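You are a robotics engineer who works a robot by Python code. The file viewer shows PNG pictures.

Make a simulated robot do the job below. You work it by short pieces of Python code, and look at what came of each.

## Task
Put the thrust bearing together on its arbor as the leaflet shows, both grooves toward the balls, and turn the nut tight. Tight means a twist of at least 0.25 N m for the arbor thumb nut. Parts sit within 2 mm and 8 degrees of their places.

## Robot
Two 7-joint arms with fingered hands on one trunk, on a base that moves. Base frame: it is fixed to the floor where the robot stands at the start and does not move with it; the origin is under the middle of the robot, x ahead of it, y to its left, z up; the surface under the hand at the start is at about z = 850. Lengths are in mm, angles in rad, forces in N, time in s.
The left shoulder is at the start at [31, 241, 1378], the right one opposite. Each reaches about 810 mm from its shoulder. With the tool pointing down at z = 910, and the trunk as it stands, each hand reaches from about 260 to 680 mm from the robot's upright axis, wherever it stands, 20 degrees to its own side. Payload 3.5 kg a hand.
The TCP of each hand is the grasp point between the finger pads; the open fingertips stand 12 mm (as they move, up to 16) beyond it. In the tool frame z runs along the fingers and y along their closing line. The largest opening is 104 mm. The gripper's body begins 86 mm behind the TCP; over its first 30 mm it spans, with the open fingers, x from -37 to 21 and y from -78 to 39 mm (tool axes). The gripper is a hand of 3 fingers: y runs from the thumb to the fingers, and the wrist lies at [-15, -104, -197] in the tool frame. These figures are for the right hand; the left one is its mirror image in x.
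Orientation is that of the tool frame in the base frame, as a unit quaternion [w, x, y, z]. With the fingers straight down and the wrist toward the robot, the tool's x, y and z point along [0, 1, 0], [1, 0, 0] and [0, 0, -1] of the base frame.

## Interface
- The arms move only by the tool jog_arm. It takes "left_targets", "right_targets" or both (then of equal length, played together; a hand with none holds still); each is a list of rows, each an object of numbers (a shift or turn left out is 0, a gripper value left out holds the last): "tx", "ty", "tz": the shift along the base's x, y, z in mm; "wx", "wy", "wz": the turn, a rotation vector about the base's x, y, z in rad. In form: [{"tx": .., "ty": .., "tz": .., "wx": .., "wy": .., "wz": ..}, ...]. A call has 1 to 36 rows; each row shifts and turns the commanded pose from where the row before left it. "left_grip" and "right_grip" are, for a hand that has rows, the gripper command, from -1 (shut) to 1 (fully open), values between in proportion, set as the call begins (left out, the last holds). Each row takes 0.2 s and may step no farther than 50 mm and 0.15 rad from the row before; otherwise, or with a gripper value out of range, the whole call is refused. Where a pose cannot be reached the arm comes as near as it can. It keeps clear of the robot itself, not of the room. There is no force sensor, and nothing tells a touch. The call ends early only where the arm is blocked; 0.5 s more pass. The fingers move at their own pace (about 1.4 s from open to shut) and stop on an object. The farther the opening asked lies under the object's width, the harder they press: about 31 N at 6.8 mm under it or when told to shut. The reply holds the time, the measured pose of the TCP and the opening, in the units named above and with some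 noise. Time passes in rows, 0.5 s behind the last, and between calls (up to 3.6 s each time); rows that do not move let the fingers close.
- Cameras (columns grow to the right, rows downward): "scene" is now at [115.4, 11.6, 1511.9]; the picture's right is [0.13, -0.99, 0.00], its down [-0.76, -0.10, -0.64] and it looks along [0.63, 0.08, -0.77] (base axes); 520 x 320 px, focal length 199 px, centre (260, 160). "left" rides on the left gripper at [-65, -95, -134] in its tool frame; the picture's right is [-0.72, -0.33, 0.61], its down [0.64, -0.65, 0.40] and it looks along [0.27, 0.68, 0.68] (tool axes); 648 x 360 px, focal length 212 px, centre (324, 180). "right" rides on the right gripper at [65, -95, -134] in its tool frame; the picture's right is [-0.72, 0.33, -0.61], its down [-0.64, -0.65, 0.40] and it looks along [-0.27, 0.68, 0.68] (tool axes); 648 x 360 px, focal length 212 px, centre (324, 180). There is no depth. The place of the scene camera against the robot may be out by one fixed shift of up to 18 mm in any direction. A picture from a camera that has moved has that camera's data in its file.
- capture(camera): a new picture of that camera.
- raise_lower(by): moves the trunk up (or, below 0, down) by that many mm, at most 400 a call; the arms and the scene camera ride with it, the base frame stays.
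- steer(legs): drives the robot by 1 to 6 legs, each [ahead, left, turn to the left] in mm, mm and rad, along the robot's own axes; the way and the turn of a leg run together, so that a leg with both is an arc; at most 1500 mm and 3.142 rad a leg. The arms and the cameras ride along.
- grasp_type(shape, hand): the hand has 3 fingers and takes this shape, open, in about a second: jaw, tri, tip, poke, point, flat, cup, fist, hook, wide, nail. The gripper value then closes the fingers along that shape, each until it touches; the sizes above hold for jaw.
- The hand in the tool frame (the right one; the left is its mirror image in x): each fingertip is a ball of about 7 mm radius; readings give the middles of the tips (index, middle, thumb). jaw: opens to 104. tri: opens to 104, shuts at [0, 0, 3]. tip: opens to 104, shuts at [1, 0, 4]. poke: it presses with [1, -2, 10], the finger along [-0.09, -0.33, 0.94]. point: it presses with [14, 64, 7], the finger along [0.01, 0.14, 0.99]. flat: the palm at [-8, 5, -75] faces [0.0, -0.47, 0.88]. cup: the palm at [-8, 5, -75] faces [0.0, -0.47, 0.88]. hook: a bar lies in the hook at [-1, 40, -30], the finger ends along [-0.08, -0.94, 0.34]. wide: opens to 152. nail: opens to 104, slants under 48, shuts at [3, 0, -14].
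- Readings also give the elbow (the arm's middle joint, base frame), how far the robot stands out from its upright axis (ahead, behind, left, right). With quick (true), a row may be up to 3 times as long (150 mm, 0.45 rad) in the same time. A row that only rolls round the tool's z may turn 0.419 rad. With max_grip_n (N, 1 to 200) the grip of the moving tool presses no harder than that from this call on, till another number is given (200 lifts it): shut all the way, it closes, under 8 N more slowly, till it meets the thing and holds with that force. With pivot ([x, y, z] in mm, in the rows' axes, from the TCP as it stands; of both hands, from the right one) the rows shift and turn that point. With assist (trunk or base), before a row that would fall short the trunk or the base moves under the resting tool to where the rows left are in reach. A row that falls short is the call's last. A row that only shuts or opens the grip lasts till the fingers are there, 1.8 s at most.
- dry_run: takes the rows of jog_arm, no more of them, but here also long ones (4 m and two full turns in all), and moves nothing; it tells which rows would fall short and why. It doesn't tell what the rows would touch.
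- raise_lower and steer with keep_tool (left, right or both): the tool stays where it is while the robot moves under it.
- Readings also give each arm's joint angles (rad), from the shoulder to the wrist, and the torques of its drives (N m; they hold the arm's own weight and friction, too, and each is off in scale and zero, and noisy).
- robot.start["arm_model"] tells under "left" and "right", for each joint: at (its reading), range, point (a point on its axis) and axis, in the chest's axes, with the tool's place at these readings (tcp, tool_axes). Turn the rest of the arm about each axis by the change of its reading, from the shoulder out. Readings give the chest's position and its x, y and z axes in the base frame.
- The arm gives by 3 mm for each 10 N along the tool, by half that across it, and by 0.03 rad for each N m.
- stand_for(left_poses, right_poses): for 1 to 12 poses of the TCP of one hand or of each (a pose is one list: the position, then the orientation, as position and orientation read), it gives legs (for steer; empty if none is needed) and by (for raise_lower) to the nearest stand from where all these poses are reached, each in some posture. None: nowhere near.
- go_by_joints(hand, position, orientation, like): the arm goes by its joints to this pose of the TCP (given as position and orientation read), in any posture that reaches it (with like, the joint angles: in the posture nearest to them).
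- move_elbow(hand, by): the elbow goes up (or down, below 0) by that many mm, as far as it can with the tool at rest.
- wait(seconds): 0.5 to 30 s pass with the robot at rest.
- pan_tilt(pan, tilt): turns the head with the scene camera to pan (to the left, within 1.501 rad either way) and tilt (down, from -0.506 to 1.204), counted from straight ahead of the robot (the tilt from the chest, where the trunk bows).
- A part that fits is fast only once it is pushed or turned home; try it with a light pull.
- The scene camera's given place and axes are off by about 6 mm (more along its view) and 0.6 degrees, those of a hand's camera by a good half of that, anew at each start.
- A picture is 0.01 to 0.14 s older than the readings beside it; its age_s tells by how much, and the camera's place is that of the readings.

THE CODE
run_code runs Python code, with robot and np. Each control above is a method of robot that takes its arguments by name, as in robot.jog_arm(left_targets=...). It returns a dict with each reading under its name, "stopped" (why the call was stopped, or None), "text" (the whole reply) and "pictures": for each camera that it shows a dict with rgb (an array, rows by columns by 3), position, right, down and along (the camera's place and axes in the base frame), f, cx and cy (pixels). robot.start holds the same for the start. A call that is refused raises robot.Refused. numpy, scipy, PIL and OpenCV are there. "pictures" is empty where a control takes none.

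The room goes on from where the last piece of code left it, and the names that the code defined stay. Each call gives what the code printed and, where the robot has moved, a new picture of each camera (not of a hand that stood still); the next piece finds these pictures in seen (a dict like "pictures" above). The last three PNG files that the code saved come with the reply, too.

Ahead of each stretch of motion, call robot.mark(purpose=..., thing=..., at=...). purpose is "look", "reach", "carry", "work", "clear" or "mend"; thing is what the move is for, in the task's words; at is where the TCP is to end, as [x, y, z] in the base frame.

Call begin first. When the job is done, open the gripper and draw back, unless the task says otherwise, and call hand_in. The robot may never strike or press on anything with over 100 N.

Request:
begin()

```text
The code runs in /workdir/runs/start0.
t: 0.0
left_position: [335.6, 315.9, 1086.1]
left_orientation: [0.0, 0.707, 0.707, 0.001]
left_grip_width: 103.5
left_shape: jaw
left_fingertips: [[-6.3, 57.7, 3.2], [10.5, 58.8, 4.7], [0.8, -59.6, 1.9]]
left_joint angles: [-0.185, 0.691, 0.175, 2.499, 0.571, -1.569, 0.447]
left_joint torques: [3.78, 5.93, 3.22, 3.58, -0.25, 0.7, 0.07]
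left_elbow: [9.3, 435.2, 1149.6]
right_position: [474.6, 40.8, 1196.0]
right_orientation: [0.0, 0.707, 0.707, -0.001]
right_grip_width: 103.3
right_shape: jaw
right_fingertips: [[6.3, 58.2, 3.3], [-11.3, 58.6, 3.6], [-0.7, -58.6, 1.9]]
right_joint angles: [1.477, 0.117, -1.386, 1.676, 0.812, -1.695, 1.433]
right_joint torques: [14.1, -0.17, 5.89, 0.83, -0.67, 0.15, 0.08]
right_elbow: [333.4, -250.1, 1345.3]
trunk travel left (down, up): [-473.0, 281.0]
robot x, y, heading: [0.1, -2.8, 0.0]
stands out: [551.0, 240.0, 512.0, 307.0]
chest position: [11.1, 1.6, 1378.6]
chest axes: [[0.9995, 0.0, -0.0307], [0.0, 1.0, 0.0], [0.0307, 0.0, 0.9995]]
head pan, tilt: [0.127, 0.88]
at 0 s; pictures: scene, right, left
```

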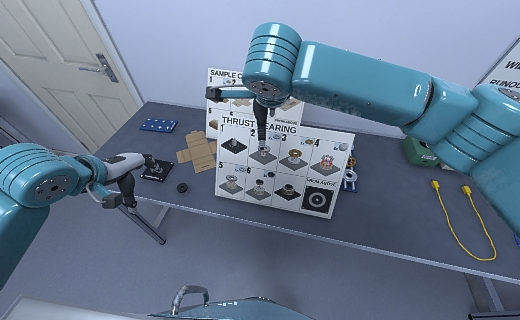

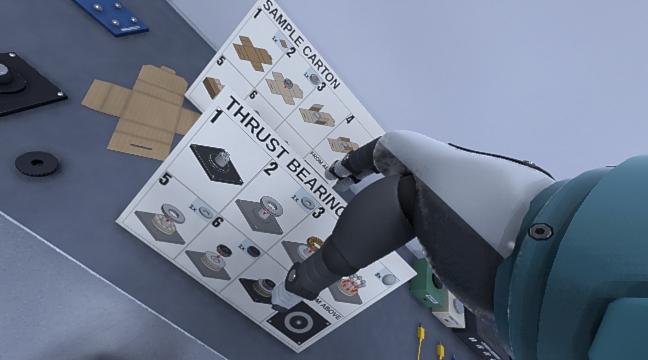

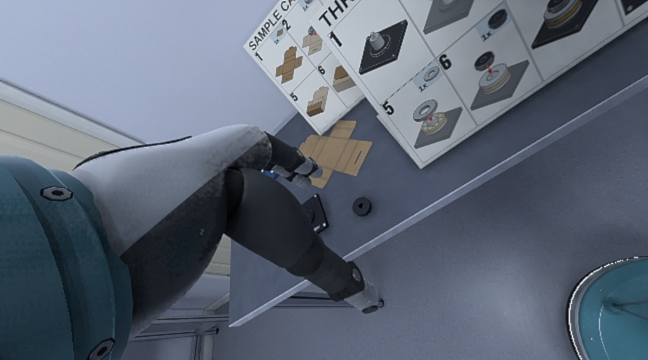

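```python
from PIL import Image
import cv2
print(robot.start.keys())
P=robot.start['pictures']
for k,v in P.items():
    print(k,{a:(b if a!='rgb' else b.shape) for a,b in v.items()})
def save(p,name,box=None,s=3):
    im=Image.fromarray(np.asarray(p['rgb']).astype(np.uint8))
    if box: im=im.crop(box)
    im=im.resize((int(im.width*s),int(im.height*s)),Image.LANCZOS)
    im.save(name)
save(P['scene'],'a.png',None,3)
save(P['scene'],'b.png',(200,100,380,230),8)
save(P['right'],'c.png',(100,60,430,360),4)
print(robot.start['arm_model'])
```

```text
dict_keys(['stopped', 'text', 't', 'left_position', 'left_orientation', 'left_grip_width', 'left_shape', 'left_fingertips', 'left_joint angles', 'left_joint torques', 'left_elbow', 'right_position', 'right_orientation', 'right_grip_width', 'right_shape', 'right_fingertips', 'right_joint angles', 'right_joint torques', 'right_elbow', 'trunk travel left (down, up)', 'robot x, y, heading', 'stands out', 'chest position', 'chest axes', 'head pan, tilt', 'pictures', 'arm_model'])
scene {'position': array([ 115.4,   11.6, 1511.9]), 'right': array([ 0.1268, -0.9919,  0.    ]), 'down': array([-0.7641, -0.0977, -0.6376]), 'along': array([ 0.6325,  0.0809, -0.7704]), 'f': 198.9, 'cx': 260.0, 'cy': 160.0, 'age_s': 0.037, 'rgb': (320, 520, 3)}
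right {'position': array([ 380.6,  106.4, 1329. ]), 'right': array([ 0.3265, -0.7194,  0.6132]), 'down': array([-0.6519, -0.6411, -0.4049]), 'along': array([ 0.6844, -0.2676, -0.6783]), 'f': 212.2, 'cx': 324.0, 'cy': 180.0, 'age_s': 0.038, 'rgb': (360, 648, 3)}
left {'position': array([ 239.3,  251.2, 1220.8]), 'right': array([-0.3283, -0.7188, -0.6128]), 'down': array([-0.6527,  0.6416, -0.4028]), 'along': array([ 0.6828,  0.2677, -0.6798]), 'f': 212.2, 'cx': 324.0, 'cy': 180.0, 'age_s': 0.029, 'rgb': (360, 648, 3)}
{'left': {'at': [-0.18448, 0.69202, 0.17383, 2.50018, 0.57125, -1.56905, 0.44628], 'range': [[-1.15192, 2.96706], [-0.40143, 2.56563], [-2.56563, 2.56563], [0.03491, 2.51327], [-2.86234, 2.86234], [-2.00713, 2.00713], [-3.00197, 3.00197]], 'point': [[20.0, 173.5, 0.0], [20.0, 240.5, 0.0], [7.2, 298.3, -68.5], [5.8, 436.8, -230.4], [88.9, 412.4, -194.8], [222.3, 330.7, -88.2], [256.7, 330.7, -131.1]], 'axis': [[0.0, -1.0, 0.0], [0.983, 0.0, -0.1834], [0.1412, -0.6381, 0.7569], [0.0547, -0.7584, -0.6495], [-0.7046, 0.4316, -0.5633], [-0.3365, -0.9021, -0.2702], [-0.626, -0.0001, 0.7798]], 'slides': [False, False, False, False, False, False, False], 'tcp': [332.7, 315.6, -282.2], 'tool_axes': [[-0.0001, 1.0, 0.0], [0.9995, 0.0001, 0.0307], [0.0307, 0.0, -0.9995]]}, 'right': {'at': [1.47568, 0.11746, -1.38544, 1.67482, 0.8114, -1.69506, 1.43361], 'range': [[-1.15192, 2.96706], [-0.40143, 2.56563], [-2.56563, 2.56563], [0.03491, 2.51327], [-2.86234, 2.86234], [-2.00713, 2.00713], [-3.00197, 3.00197]], 'point': [[20.0, -173.5, 0.0], [20.0, -240.5, 0.0], [109.5, -251.1, -8.5], [322.0, -247.8, -23.5], [353.2, -160.7, -9.5], [358.6, 25.4, 24.9], [393.0, 25.4, -18.0]], 'axis': [[0.0, -1.0, 0.0], [-0.0949, 0.0, -0.9955], [0.9886, -0.1172, -0.0942], [0.0718, -0.183, 0.9805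], [0.0287, 0.983, 0.1814], [0.7725, -0.137, 0.62], [0.6259, -0.0004, -0.7799]], 'slides': [False, False, False, False, False, False, False], 'tcp': [469.0, 40.4, -169.1], 'tool_axes': [[0.0004, 1.0, -0.0002], [0.9995, -0.0004, 0.0305], [0.0305, -0.0002, -0.9995]]}}
at 0 s; pictures: a.png, b.png, c.png
```

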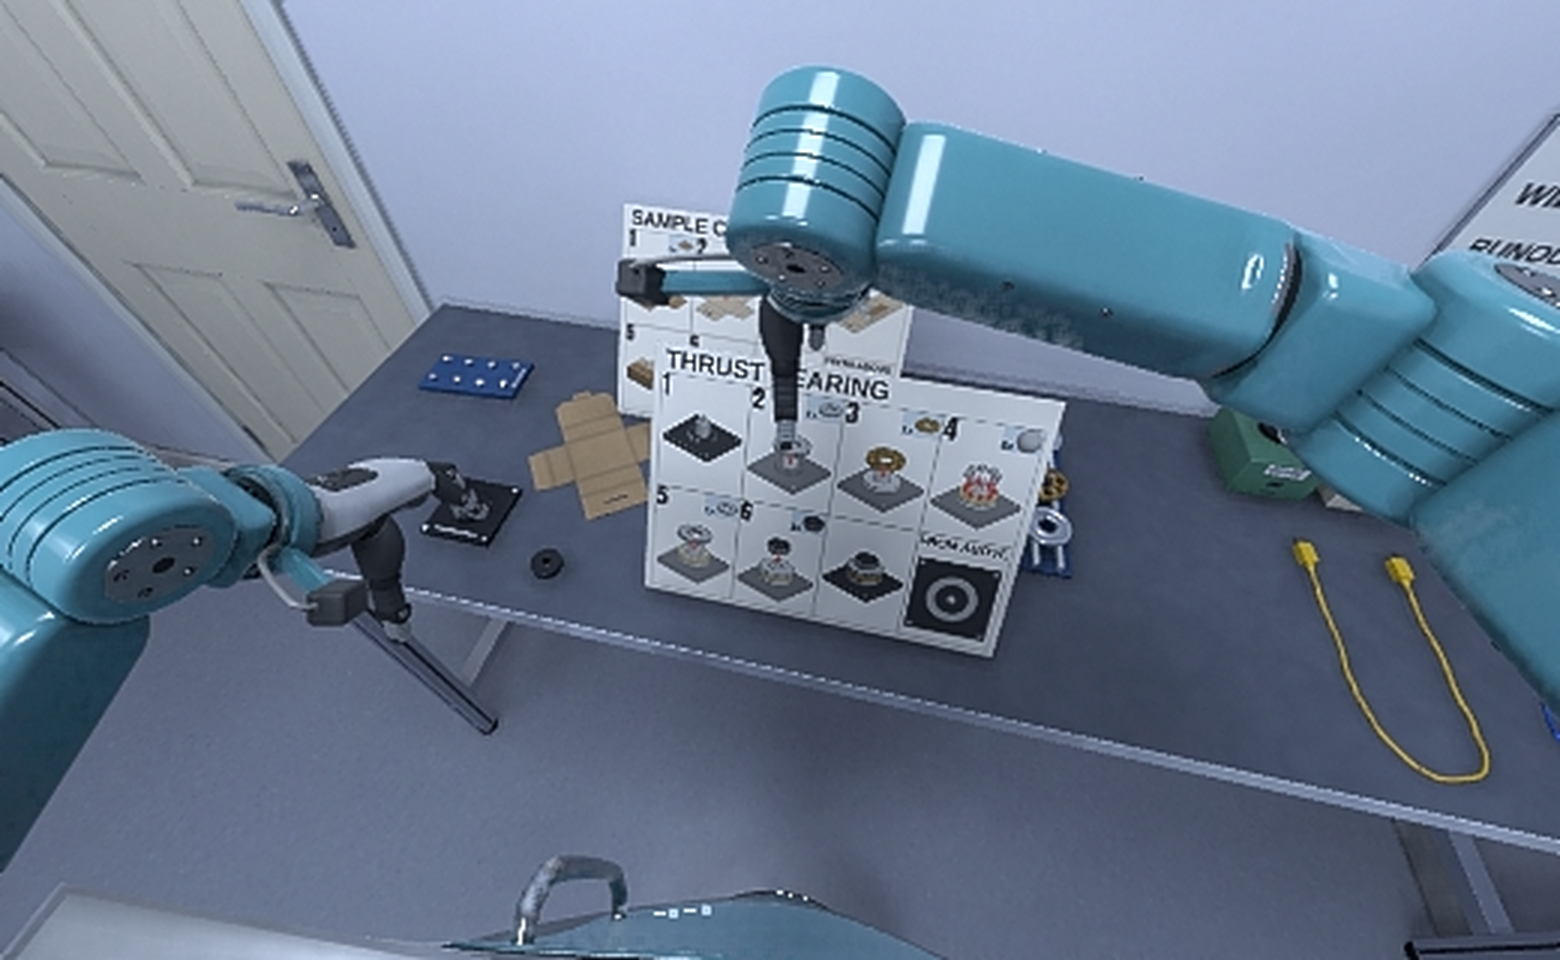

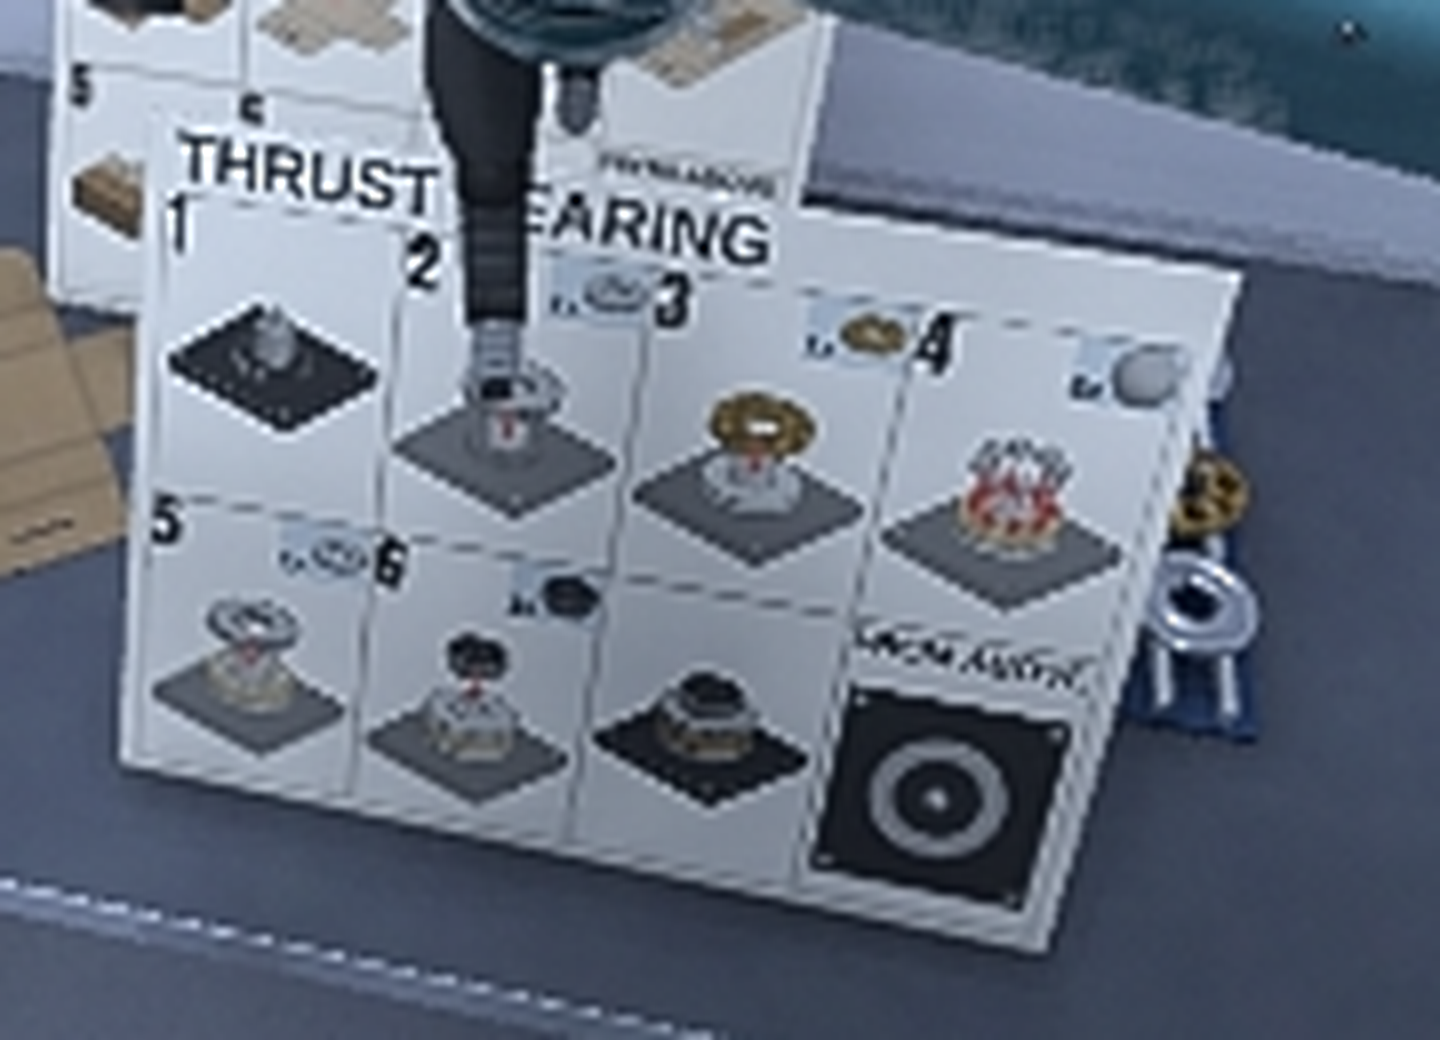

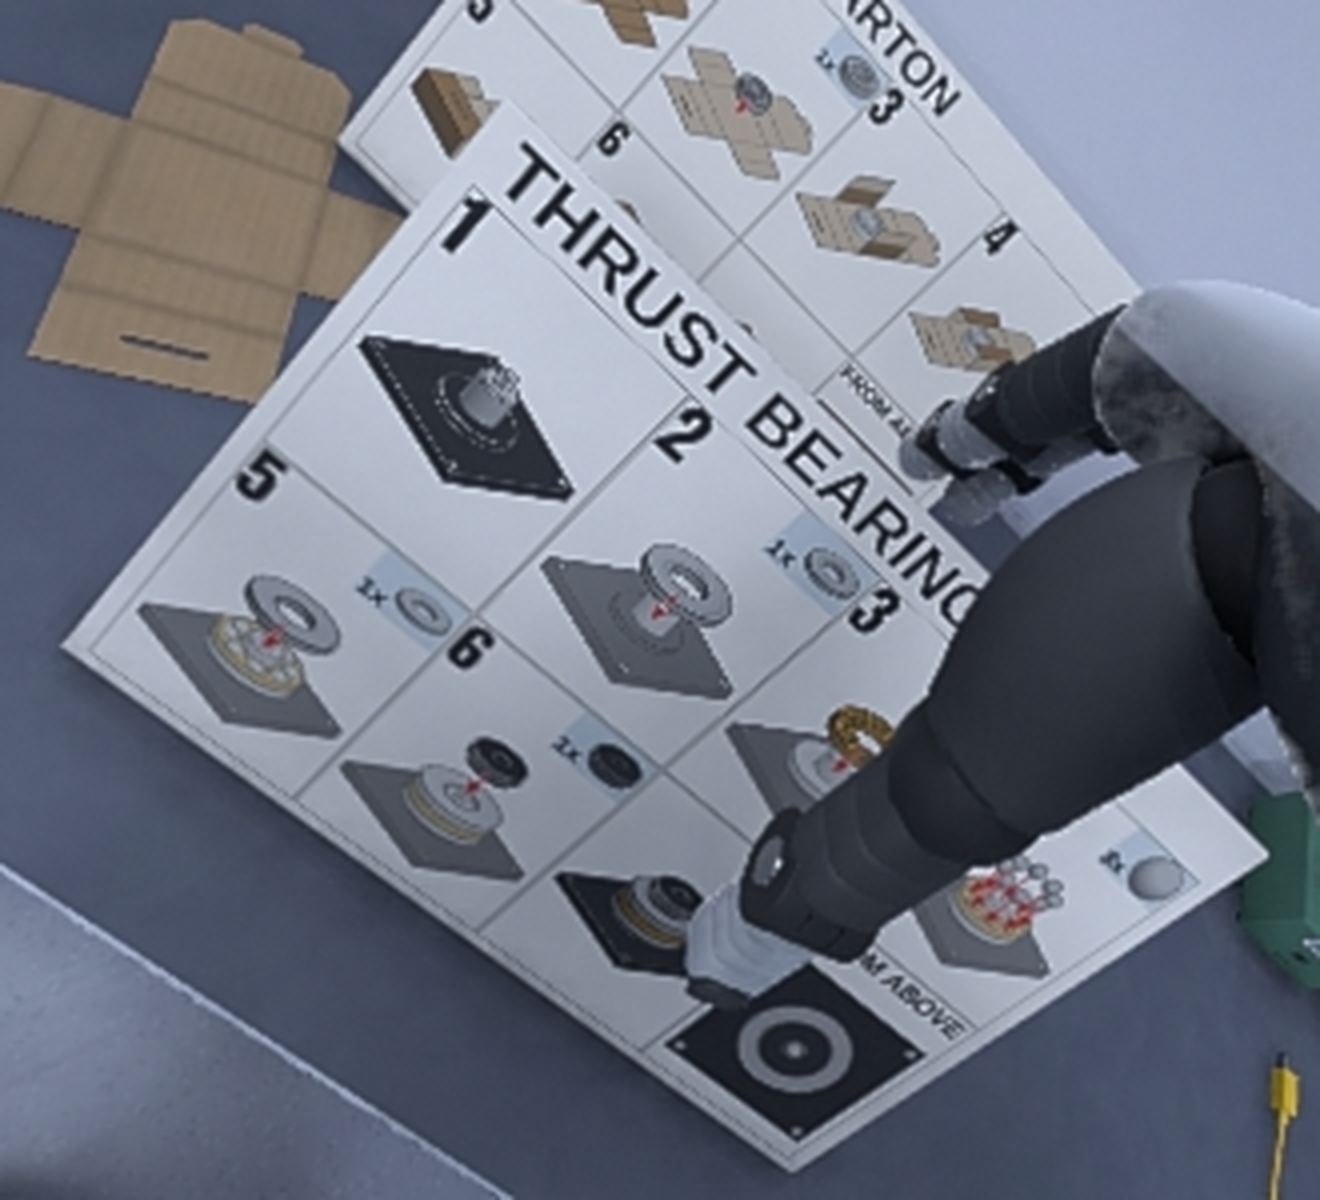

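```python
def ray(p,u,v):
    d=np.array(p['along'])+np.array(p['right'])*(u-p['cx'])/p['f']+np.array(p['down'])*(v-p['cy'])/p['f']
    return np.array(p['position'],float),d/np.linalg.norm(d)
def onz(p,u,v,z):
    o,d=ray(p,u,v); return o+d*(z-o[2])/d[2]
def proj(p,X):
    X=np.asarray(X,float)-p['position']; z=X@p['along']
    return np.stack([p['cx']+p['f']*(X@p['right'])/z,p['cy']+p['f']*(X@p['down'])/z],-1)
def tri(obs):
    A=np.zeros((3,3));b=np.zeros(3)
    for p,u,v in obs:
        o,d=ray(p,u,v);M=np.eye(3)-np.outer(d,d);A+=M;b+=M@o
    X=np.linalg.solve(A,b)
    return X,[np.round(proj(p,X)-[u,v],1) for p,u,v in obs]
np.set_printoptions(precision=1,suppress=True)
S=P['scene'];R=P['right'];L=P['left']
for n,(u,v) in dict(nut=(547,563),arbor=(471,512),tray=(476,375),leafL=(645,588),leafR=(993,657),ring=(1050,525),cage=(1052,487),rackend=(1050,575),edge1=(400,595),edge2=(1560,840),back1=(445,305),back2=(1210,415)).items():
    print(n,onz(S,u/3,v/3,850))
print(tri([(S,547/3,563/3),(R,37,163),(L,362,206)]))
print('leaf TL',tri([(S,200+150/8,100+105/8),(R,100+505/4,60+100/4)]))
print('leaf TR',tri([(S,200+1243/8,100+272/8),(R,100+1270/4,60+855/4)]))
print('leaf BL',tri([(S,200+120/8,100+765/8),(R,100+63/4,60+645/4),(L,419,168)]))
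print('leaf BR',tri([(S,200+1048/8,100+952/8),(R,100+790/4,60+1172/4)]))
save(S,'a.png',(120,100,220,200),12)
save(R,'b.png',(0,0,160,200),7)
save(L,'c.png',(280,0,648,240),4)
```

```text
nut [482.7 361.9 850. ]
arbor [548.  496.4 850. ]
tray [821.7 618.4 850. ]
leafL [463.2 226.5 850. ]
leafR [ 426.6 -196.8  850. ]
ring [ 626.7 -291.9  850. ]
cage [ 695.2 -305.3  850. ]
rackend [ 546.8 -279.5  850. ]
edge1 [415.1 525.7 850. ]
edge2 [ 308.7 -718.8  850. ]
back1 [1006.5  767.7  850. ]
back2 [ 877.6 -576.9  850. ]
(array([471.4, 346. , 867.5]), [array([1.5, 0.5]), array([-3.5, -0.7]), array([-1.9, -0.1])])
leaf TL (array([ 549.7,  180.4, 1169.3]), [array([0.8, 0.1]), array([-2. , -1.7])])
leaf TR (array([ 577.4, -210.7, 1113.4]), [array([ 0.1, -0.4]), array([-0.6,  0.4])])
leaf BL (array([459.7, 217.7, 863. ]), [array([ 1.4, -0.3]), array([-3.7, -0.3]), array([-0.7,  0.3])])
leaf BR (array([ 428. , -198.5,  852.2]), [array([ 0.6, -0.6]), array([-1.4,  0.5])])
at 0 s; pictures: a.png, b.png, c.png
```

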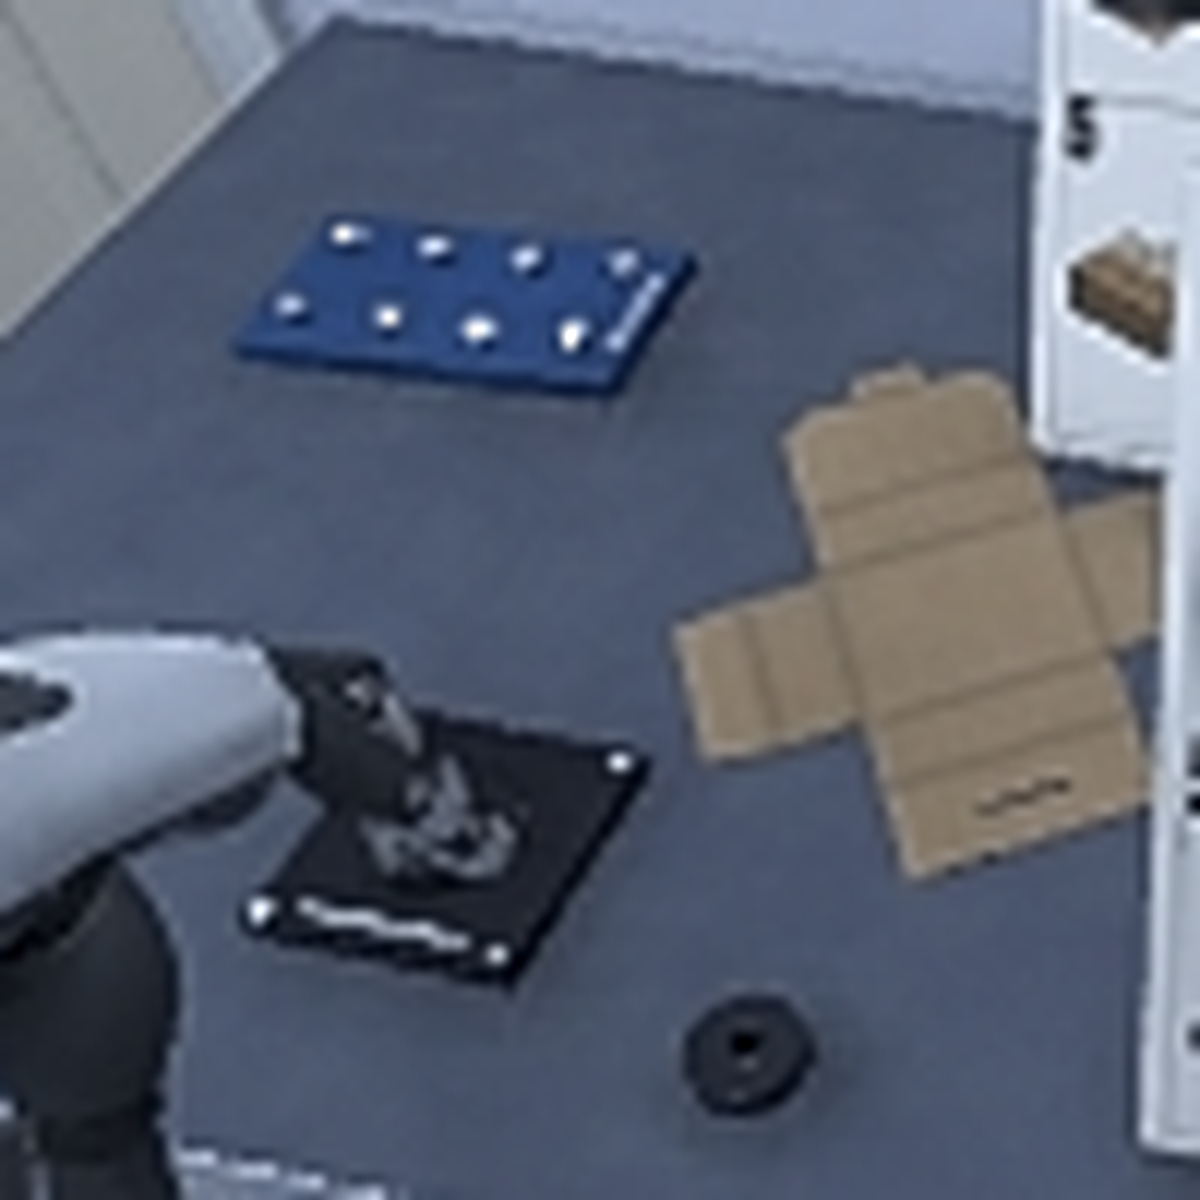

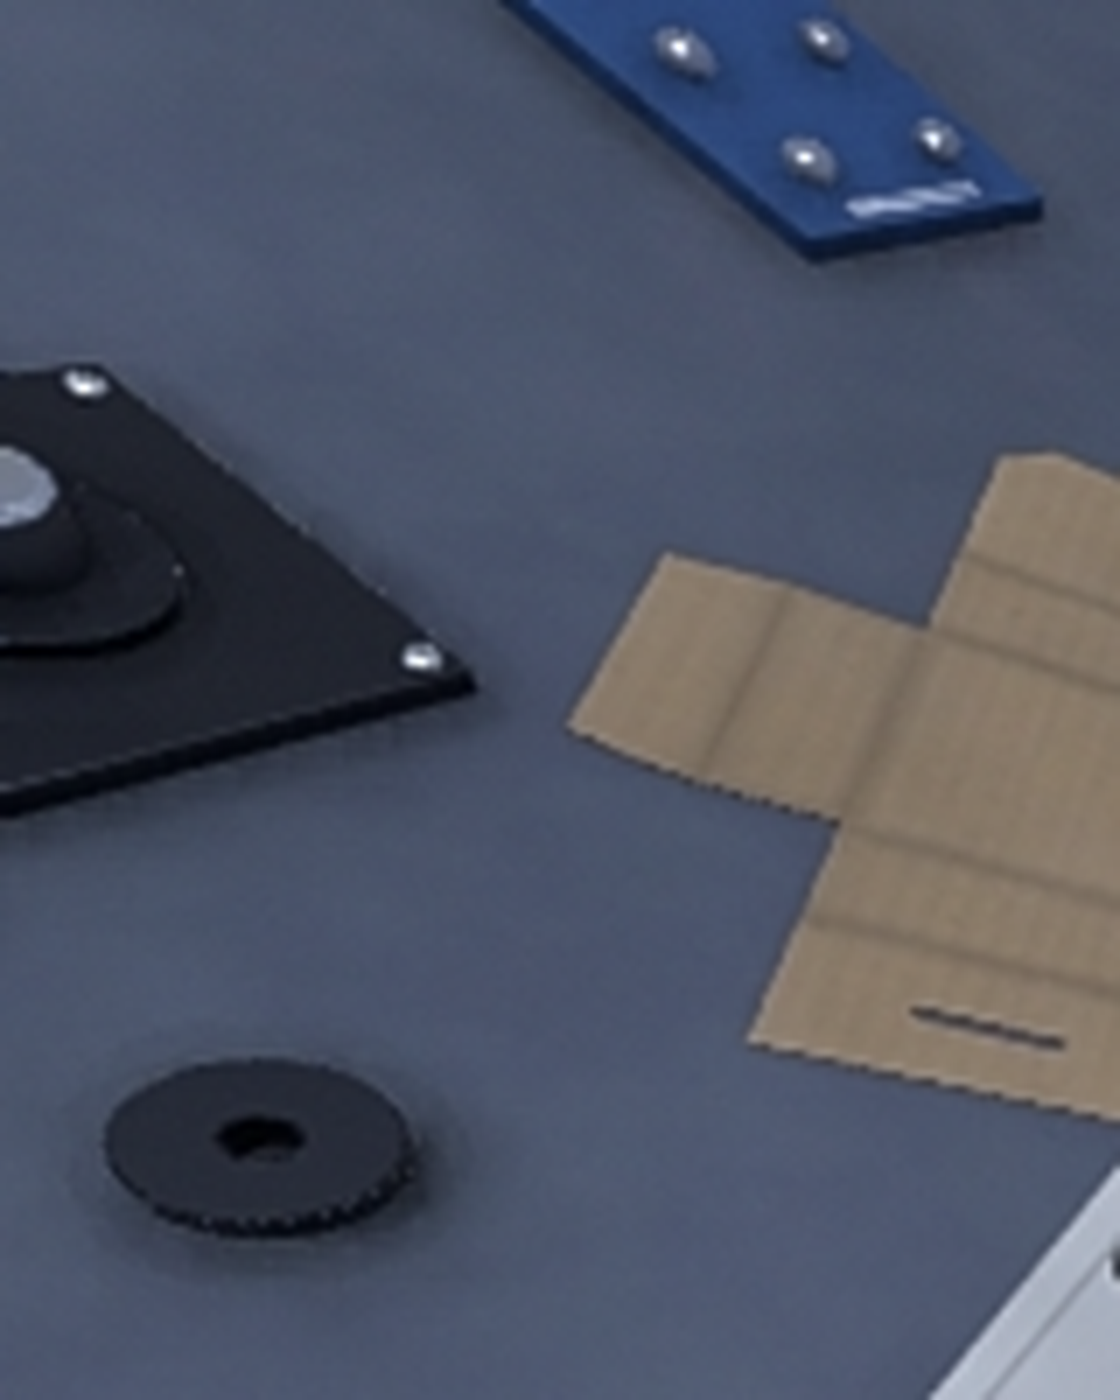

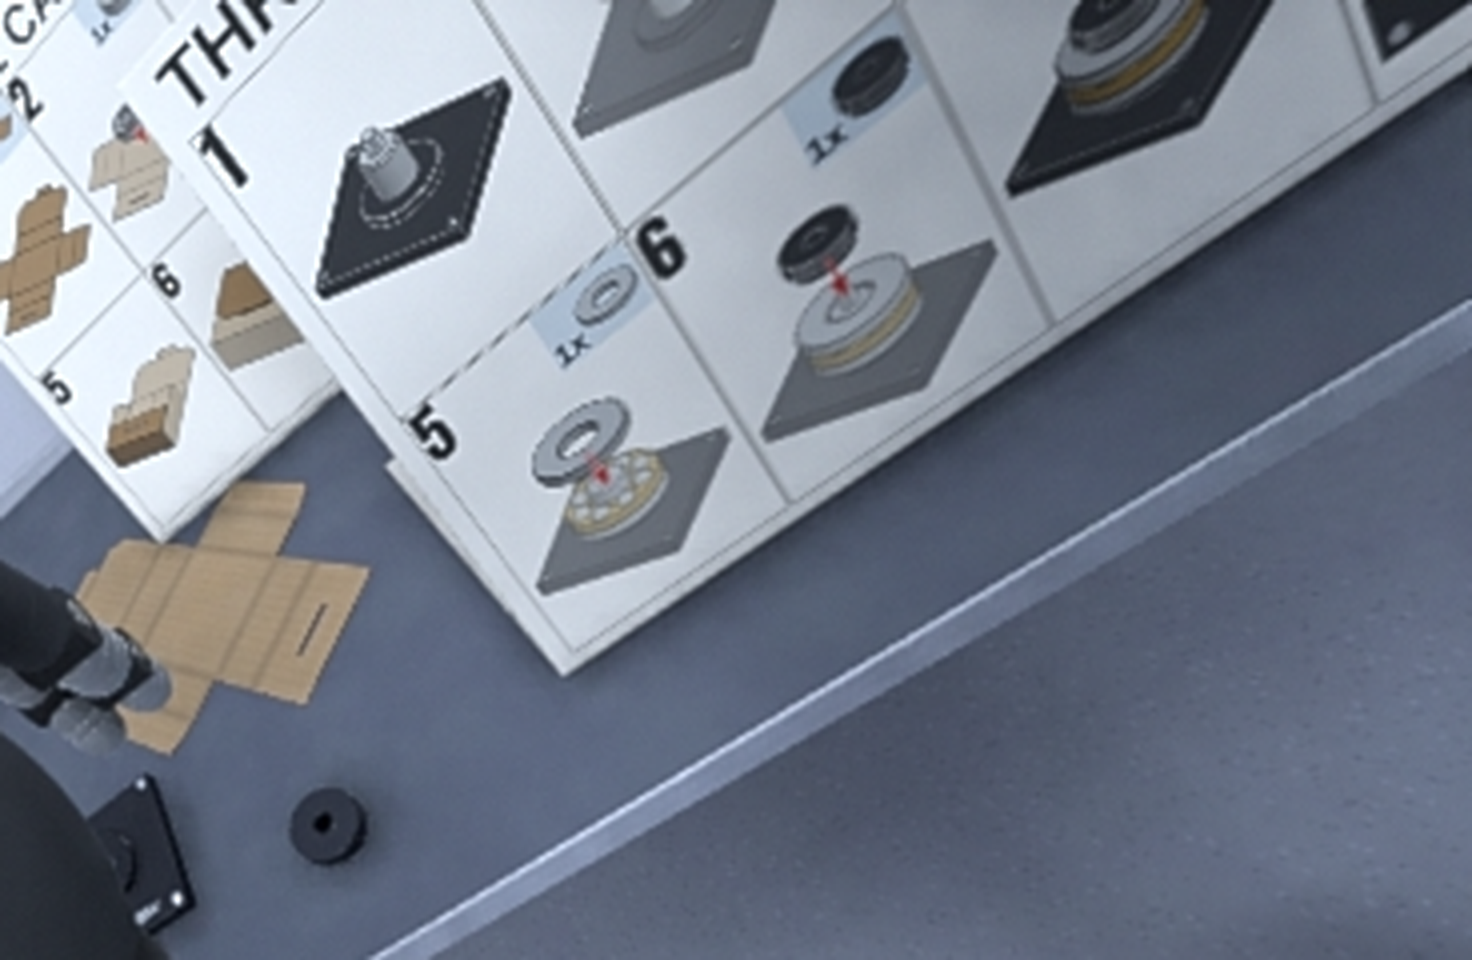

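```python
from scipy.spatial.transform import Rotation as Rot
print('foot L',onz(S,493/3,728/3,20),onz(S,355/3,615/3,20))
print('foot R',onz(S,1410/3,948/3,20),onz(S,1555/3,945/3,20))
for z in (150,250,350):
    print(z,[onz(L,u,v,z) for u,v in [(568,305),(600,266),(645,257),(577,355)]])
R0=np.array([[0,1,0],[1,0,0],[0,0,-1.]]).T
def Rz(a): return Rot.from_rotvec([0,0,a]).as_matrix()
def Rx(a): return Rot.from_rotvec([a,0,0]).as_matrix()
def Ry(a): return Rot.from_rotvec([0,a,0]).as_matrix()
def q_of(Rm):
    x,y,z,w=Rot.from_matrix(Rm).as_quat(); return [float(w),float(x),float(y),float(z)]
def R_of(q): return Rot.from_quat([q[1],q[2],q[3],q[0]]).as_matrix()
def down(yaw): return Rz(yaw)@R0
def pose(p,Rm): return [float(a) for a in p]+q_of(Rm)
for yaw in (0.5,0.8,1.2,1.5):
    r=robot.stand_for(right_poses=[pose([620,-290,880],down(yaw)),pose([760,-315,880],down(yaw)),pose([690,-305,1000],down(yaw))])
    print(yaw,r['text'])
for yaw in (0,-0.5,-1.0):
    r=robot.stand_for(left_poses=[pose([548,496,880],down(yaw)),pose([850,680,865],down(yaw)),pose([790,560,865],down(yaw)),pose([548,496,980],down(yaw))])
    print(yaw,r['text'])
print(r.keys())
```

```text
foot L [481.3 757.1  20. ] [ 717.8 1259.9   20. ]
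foot R [  311.6 -1213.2    20. ] [  352.9 -1499.4    20. ]
150 [array([187. , 131.8, 150. ]), array([233.6, -14.6, 150. ]), array([ 208.3, -107.3,  150. ]), array([ 87.6, 214.2, 150. ])]
250 [array([191.9, 142.9, 250. ]), array([234.1,  10.2, 250. ]), array([211.2, -73.8, 250. ]), array([101.8, 217.7, 250. ])]
350 [array([196.8, 154.1, 350. ]), array([234.7,  35. , 350. ]), array([214.1, -40.3, 350. ]), array([115.9, 221.1, 350. ])]
0.5 legs: [[150.0, -75.0, 0.0]]
by: -200.0
0.8 legs: [[150.0, 0.0, 0.0]]
by: -300.0
1.2 legs: [[225.0, -75.0, 0.0]]
by: -200.0
1.5 legs: [[225.0, -75.0, 0.0], [0.0, 0.0, 0.262]]
by: -200.0
0 legs: [[150.0, 525.0, 0.0], [0.0, 0.0, -0.262]]
by: -300.0
-0.5 legs: [[225.0, 525.0, 0.0], [0.0, 0.0, -0.262]]
by: -100.0
-1.0 legs: [[225.0, 600.0, 0.0], [0.0, 0.0, -0.524]]
by: -100.0
dict_keys(['stopped', 'text', 'legs', 'by', 'pictures'])
at 0 s; pictures: scene
```

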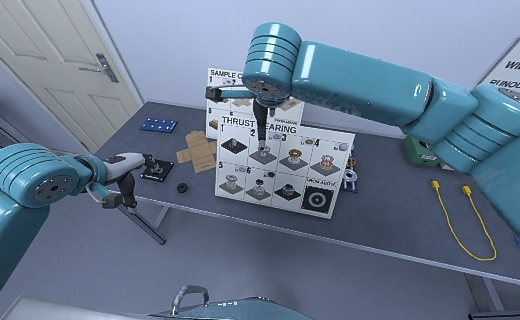

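```python
AM=robot.start['arm_model']
def fk(side,q):
    m=AM[side]; Rm=np.eye(3); t=np.zeros(3); pts=[]; axs=[]
    for i in range(7):
        a=np.array(m['axis'][i]); a=a/np.linalg.norm(a); p=np.array(m['point'][i])
        pts.append(Rm@p+t); axs.append(Rm@a)
        Ri=Rot.from_rotvec(a*(q[i]-m['at'][i])).as_matrix()
        t=t+Rm@(p-Ri@p); Rm=Rm@Ri
    return Rm@np.array(m['tcp'])+t, Rm@np.array(m['tool_axes']).T, np.array(pts), np.array(axs)
from scipy.optimize import least_squares
def ik(side,p,Rm,q0,w=0.02):
    lo,hi=np.array(AM[side]['range']).T
    def f(q):
        pp,RR,_,_=fk(side,q)
        return np.r_[(pp-p)/1.0,Rot.from_matrix(RR@Rm.T).as_rotvec()*300,w*(q-q0)*10]
    r=least_squares(f,np.clip(q0,lo+0.03,hi-0.03),bounds=(lo+0.02,hi-0.02))
    return r.x,np.linalg.norm(r.fun[:6])
def chest(bx,by,h,dz=0,pitch=0.0307):
    Rc=Rz(h)@Ry(pitch); return np.array([bx,by,1378.6+dz])+Rz(h)@np.array([11,0,0]),Rc
def ikw(side,p,Rm,st,q0):
    c,Rc=chest(*st)
    q,e=ik(side,Rc.T@(np.array(p)-c),Rc.T@Rm,np.array(q0))
    pts=fk(side,q)[2]@Rc.T+c
    return q,e,pts
qR0=np.array(robot.start['right_joint angles']);qL0=np.array(robot.start['left_joint angles'])
np.set_printoptions(precision=2,suppress=True,linewidth=160)
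for st in [(160,-150,-0.085,0),(160,-150,-0.085,-100),(160,-150,-0.085,-150),(160,-250,-0.085,-100),(160,-250,-0.085,-150)]:
  print(st)
  for yaw in (0.6,1.0,1.48):
    for p in ([620,-290,880],[760,-315,880]):
        q,e,pts=ikw('right',p,down(yaw),st,np.array([0.6,0.5,-0.5,1.3,0.3,-1.2,0.5]))
        print('  ',yaw,p,round(e,1),q,pts[3].round())
```

```text
(160, -150, -0.085, 0)
   0.6 [620, -290, 880] 0.0 [ 0.47  0.38 -0.82  1.41  0.6  -0.84 -0.04] [ 302. -497. 1126.]
   0.6 [760, -315, 880] 9.7 [ 1.   -0.02 -0.82  0.2   1.27 -0.59 -0.88] [ 431. -389. 1224.]
   1.0 [620, -290, 880] 0.0 [ 0.51  0.31 -0.68  1.24  0.95 -0.96 -0.75] [ 318. -481. 1129.]
   1.0 [760, -315, 880] 34.9 [ 1.03  0.03 -0.94  0.2   1.58 -0.78 -1.36] [ 434. -399. 1229.]
   1.48 [620, -290, 880] 0.0 [ 0.63  0.15 -0.51  0.92  1.05 -1.27 -1.42] [ 358. -441. 1145.]
   1.48 [760, -315, 880] 70.0 [ 1.08  0.04 -1.14  0.2   1.79 -1.01 -1.75] [ 439. -402. 1237.]
(160, -150, -0.085, -100)
   0.6 [620, -290, 880] 0.0 [ 0.53  0.45 -0.75  1.71  0.62 -1.13  0.07] [ 313. -518. 1042.]
   0.6 [760, -315, 880] 0.0 [ 0.87  0.14 -0.56  0.87  0.75 -1.   -0.44] [ 408. -438. 1096.]
   1.0 [620, -290, 880] 0.0 [ 0.58  0.42 -0.68  1.56  0.95 -1.18 -0.5 ] [ 328. -512. 1049.]
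   1.0 [760, -315, 880] 0.0 [ 1.1  -0.01 -0.26  0.32  0.84 -1.08 -1.21] [ 448. -406. 1158.]
   1.48 [620, -290, 880] 0.0 [ 0.67  0.28 -0.56  1.3   1.12 -1.45 -1.12] [ 359. -478. 1057.]
   1.48 [760, -315, 880] 37.2 [ 1.23  0.04 -1.08  0.2   1.71 -1.19 -1.64] [ 457. -405. 1179.]
(160, -150, -0.085, -150)
   0.6 [620, -290, 880] 0.0 [ 0.59  0.46 -0.71  1.82  0.66 -1.27  0.11] [ 326. -523. 1003.]
   0.6 [760, -315, 880] 0.0 [ 0.9   0.18 -0.57  1.03  0.75 -1.13 -0.34] [ 411. -452. 1054.]
   1.0 [620, -290, 880] 0.0 [ 0.64  0.44 -0.65  1.67  0.97 -1.3  -0.41] [ 339. -519. 1011.]
   1.0 [760, -315, 880] 0.0 [ 1.03  0.08 -0.4   0.67  0.9  -1.24 -0.98] [ 437. -427. 1088.]
   1.48 [620, -290, 880] 0.0 [ 0.72  0.31 -0.55  1.41  1.15 -1.53 -1.  ] [ 368. -487. 1018.]
   1.48 [760, -315, 880] 25.5 [ 1.3   0.04 -1.04  0.2   1.67 -1.28 -1.59] [ 464. -406. 1153.]
(160, -250, -0.085, -100)
   0.6 [620, -290, 880] 0.0 [ 0.58  0.21 -0.86  1.62  0.43 -1.18  0.21] [ 339. -549. 1033.]
   0.6 [760, -315, 880] 0.0 [ 0.92 -0.06 -0.64  0.76  0.61 -0.93 -0.27] [ 420. -479. 1106.]
   1.0 [620, -290, 880] 0.0 [ 0.65  0.22 -0.83  1.49  0.78 -1.15 -0.31] [ 355. -554. 1046.]
   1.0 [760, -315, 880] 3.6 [ 1.16 -0.17 -0.61  0.2   1.07 -0.91 -1.07] [ 452. -450. 1174.]
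   1.48 [620, -290, 880] 0.0 [ 0.72  0.1  -0.69  1.23  1.02 -1.35 -0.98] [ 377. -522. 1058.]
   1.48 [760, -315, 880] 40.4 [ 1.22 -0.11 -1.12  0.2   1.69 -1.09 -1.51] [ 455. -456. 1179.]
(160, -250, -0.085, -150)
   0.6 [620, -290, 880] 0.0 [ 0.65  0.21 -0.84  1.72  0.47 -1.33  0.24] [ 354. -552.  995.]
   0.6 [760, -315, 880] 0.0 [ 0.94 -0.01 -0.65  0.93  0.61 -1.08 -0.18] [ 424. -493. 1062.]
   1.0 [620, -290, 880] 0.0 [ 0.71  0.23 -0.8   1.6   0.81 -1.28 -0.24] [ 368. -559. 1008.]
   1.0 [760, -315, 880] 0.0 [ 1.07 -0.11 -0.45  0.58  0.81 -1.13 -0.85] [ 444. -471. 1099.]
   1.48 [620, -290, 880] 0.0 [ 0.77  0.13 -0.68  1.35  1.05 -1.45 -0.86] [ 387. -531. 1020.]
   1.48 [760, -315, 880] 28.6 [ 1.29 -0.12 -1.03  0.2   1.6  -1.18 -1.45] [ 462. -456. 1153.]
at 0 s; pictures: none, as the robot has not moved
```

```python
ST=dict(robot.start); LOG=[]
def upd(r,tag=None):
    global ST
    for k,v in r.items():
        if k not in('pictures',): ST[k]=v
    LOG.append((tag,r))
    if r.get('stopped'): print('STOPPED',r['stopped'])
    return r
def cur(side): return np.array(ST[side+'_position'],float),R_of(ST[side+'_orientation'])
def yaw_of(Rm): return float(np.arctan2(Rm[1,1],Rm[0,1]))
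def show(side=None):
    for s in ([side] if side else ['left','right']):
        p,Rm=cur(s); print(s,p,'yaw %.3f'%yaw_of(Rm),'z',np.round(Rm[:,2],3).tolist(),'w',ST[s+'_grip_width'],'q',ST[s+'_joint angles'],'el',ST[s+'_elbow'])
    print('t',ST['t'],'base',ST['robot x, y, heading'],'chest',ST['chest position'])
def seg(p0,R0_,p1,R1,n=None,v=40,w=0.12,ease=True):
    d=np.array(p1,float)-p0; rv=Rot.from_matrix(R1@R0_.T).as_rotvec()
    k=1.3 if ease else 1
    if n is None: n=max(1,int(np.ceil(k*max(np.linalg.norm(d)/v,np.linalg.norm(rv)/w))))
    t=np.linspace(0,1,n+1)
    s=(0.55*(3*t**2-2*t**3)+0.45*t) if ease else t
    return [mkrow(d*a,rv*a) for a in np.diff(s)]
def mkrow(d,rv=(0,0,0)): return dict(tx=float(d[0]),ty=float(d[1]),tz=float(d[2]),wx=float(rv[0]),wy=float(rv[1]),wz=float(rv[2]))
Z0=mkrow([0,0,0])
def padto(rows,n): return rows+[Z0]*(n-len(rows))
pl,Rl=cur('left');pr,Rr=cur('right')
rl=seg(pl,Rl,[225,470,1130],down(0.3),n=10)
rr=seg(pr,Rr,[400,-200,1196],down(0.95),n=10)
print(robot.dry_run(left_targets=rl,right_targets=rr)['text'])
```

```text
left hand would fall short: row 2, 3, 4, 5, 6 (row 2: joint 4 at its end (1 is at the shoulder); short by 16.0 mm and 0.017 rad; another posture of the arm reaches the last pose; with assist the robot looks for a place from which the rows are in reach)
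left fingertips at the last pose, as now bent (base frame): [[282.0, 481.0, 1128.0], [277.0, 498.0, 1127.0], [168.0, 452.0, 1129.0]]
right fingertips at the last pose, as now bent (base frame): [[429.0, -150.0, 1193.0], [443.0, -159.0, 1192.0], [366.0, -248.0, 1194.0]]
at 0 s; pictures: scene
```

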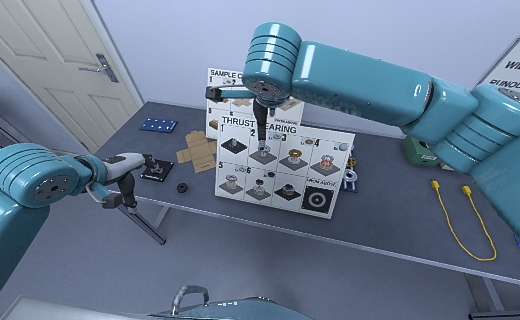

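```python
from scipy.interpolate import PchipInterpolator, CubicSpline
from scipy.spatial.transform import Slerp
def path(wps,n=None,v=42,w=0.13,ease=True):
    # wps: list of (p,R); smooth path through them
    ps=np.array([np.array(a[0],float) for a in wps]); Rs=Rot.from_matrix(np.array([a[1] for a in wps]))
    c=[max(np.linalg.norm(ps[i+1]-ps[i])/v,(Rs[i+1]*Rs[i].inv()).magnitude()/w,1e-3) for i in range(len(ps)-1)]
    u=np.r_[0,np.cumsum(c)]
    f=PchipInterpolator(u,ps) ; sl=Slerp(u,Rs)
    nn=n or max(1,int(np.ceil(u[-1]*(1.28 if ease else 1))))
    while True:
        t=np.linspace(0,1,nn+1); s=np.clip((0.55*(3*t**2-2*t**3)+0.45*t if ease else t)*u[-1],0,u[-1])
        pp=f(s); RR=sl(s)
        rows=[mkrow(pp[i+1]-pp[i],(RR[i+1]*RR[i].inv()).as_rotvec()) for i in range(nn)]
        if all(np.linalg.norm([r['tx'],r['ty'],r['tz']])<49 and np.linalg.norm([r['wx'],r['wy'],r['wz']])<0.148 for r in rows): return rows
        nn+=1
rl=path([(pl,Rl),([315,410,1100],down(0.15)),([235,490,1120],down(0.3))],n=10)
print(len(rl),robot.dry_run(left_targets=rl,right_targets=rr)['text'])
```

```text
10 every row is in reach
left fingertips at the last pose, as now bent (base frame): [[292.0, 501.0, 1118.0], [287.0, 518.0, 1117.0], [178.0, 472.0, 1119.0]]
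right fingertips at the last pose, as now bent (base frame): [[429.0, -150.0, 1193.0], [443.0, -159.0, 1192.0], [366.0, -248.0, 1194.0]]
at 0 s; pictures: scene
```

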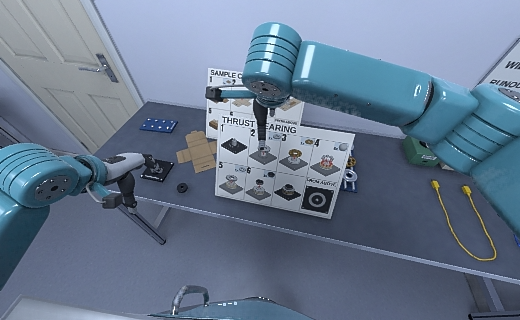

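```python
robot.mark(purpose="reach",thing="lower race on the rack",at=[545,-400,1196])
r=upd(robot.jog_arm(left_targets=rl,right_targets=rr)); show()
PICS={}
def keep(tag,cams=('scene','left','right')):
    for c in cams:
        r=robot.capture(camera=c); PICS[tag+'_'+c]=r['pictures'][c]
    return r
r=keep('p1'); print(r['text'])
r=upd(robot.steer(legs=[[150,-170,0],[0,0,-0.085]] if False else [[157,-163,-0.085]])); show(); print(r['pictures'].keys())
```

```text
left [ 235.1  489.4 1121.5] yaw 0.301 z [0.004, -0.005, -1.0] w 103.5 q [-0.586, 0.539, 1.065, 2.416, 0.963, -1.55, 0.136] el [-100.8, 418.2, 1170.3]
right [ 399.8 -199.9 1196.6] yaw 0.944 z [0.002, 0.008, -1.0] w 103.3 q [1.316, 1.161, -1.182, 2.161, 1.525, -1.084, 0.035] el [172.8, -505.3, 1345.9]
t 2.5 base [0.1, -2.8, 0.0] chest [11.5, -0.2, 1378.2]
taken
left [ 426.8  297.1 1121.7] yaw 0.215 z [0.0, -0.003, -1.0] w 103.5 q [-0.586, 0.541, 1.061, 2.416, 0.962, -1.55, 0.138] el [86.3, 254.6, 1169.7]
right [ 534.4 -404.3 1195.3] yaw 0.862 z [0.004, 0.005, -1.0] w 103.3 q [1.316, 1.157, -1.183, 2.159, 1.524, -1.086, 0.035] el [278.6, -688.3, 1350.0]
t 4.6 base [150.9, -173.4, -0.087] chest [162.9, -171.7, 1377.7]
dict_keys([])
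at 5 s; pictures: scene, right, left
```

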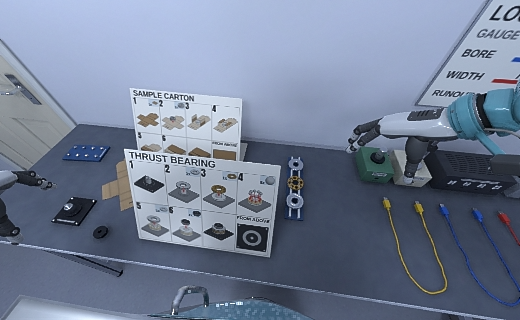

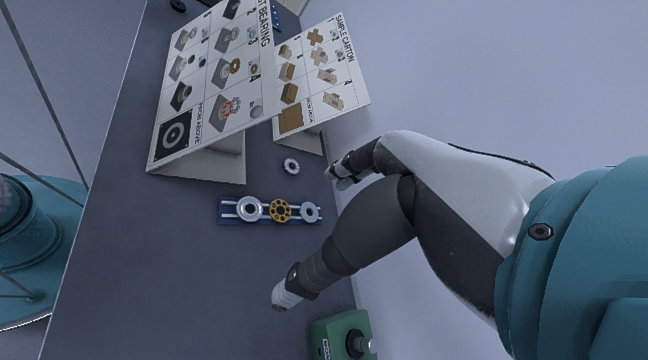

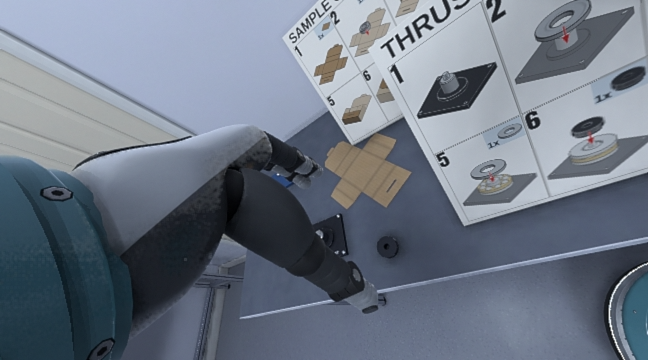

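```python
def avgcap(cam,n=6):
    ps=[robot.capture(camera=cam)['pictures'][cam] for i in range(n)]
    p=dict(ps[0]); p['rgb']=np.mean([a['rgb'].astype(float) for a in ps],0)
    for k in('position','right','down','along'): p[k]=np.mean([a[k] for a in ps],0)
    p['sd']=np.std([a['position'] for a in ps],0)
    return p
for c in ('scene','right','left'): PICS['p2_'+c]=avgcap(c,4)
print(PICS['p2_right']['sd'],PICS['p2_right']['position'])
save(PICS['p2_right'],'a.png',(205,145,335,240),10)
save(PICS['p2_scene'],'b.png',(265,145,325,230),12)
save(PICS['p2_right'],'c.png',(0,0,200,360),4)
```

```text
[0. 0. 0.] [ 423.  -433.8 1328.2]
at 5 s; pictures: a.png, b.png, c.png
```

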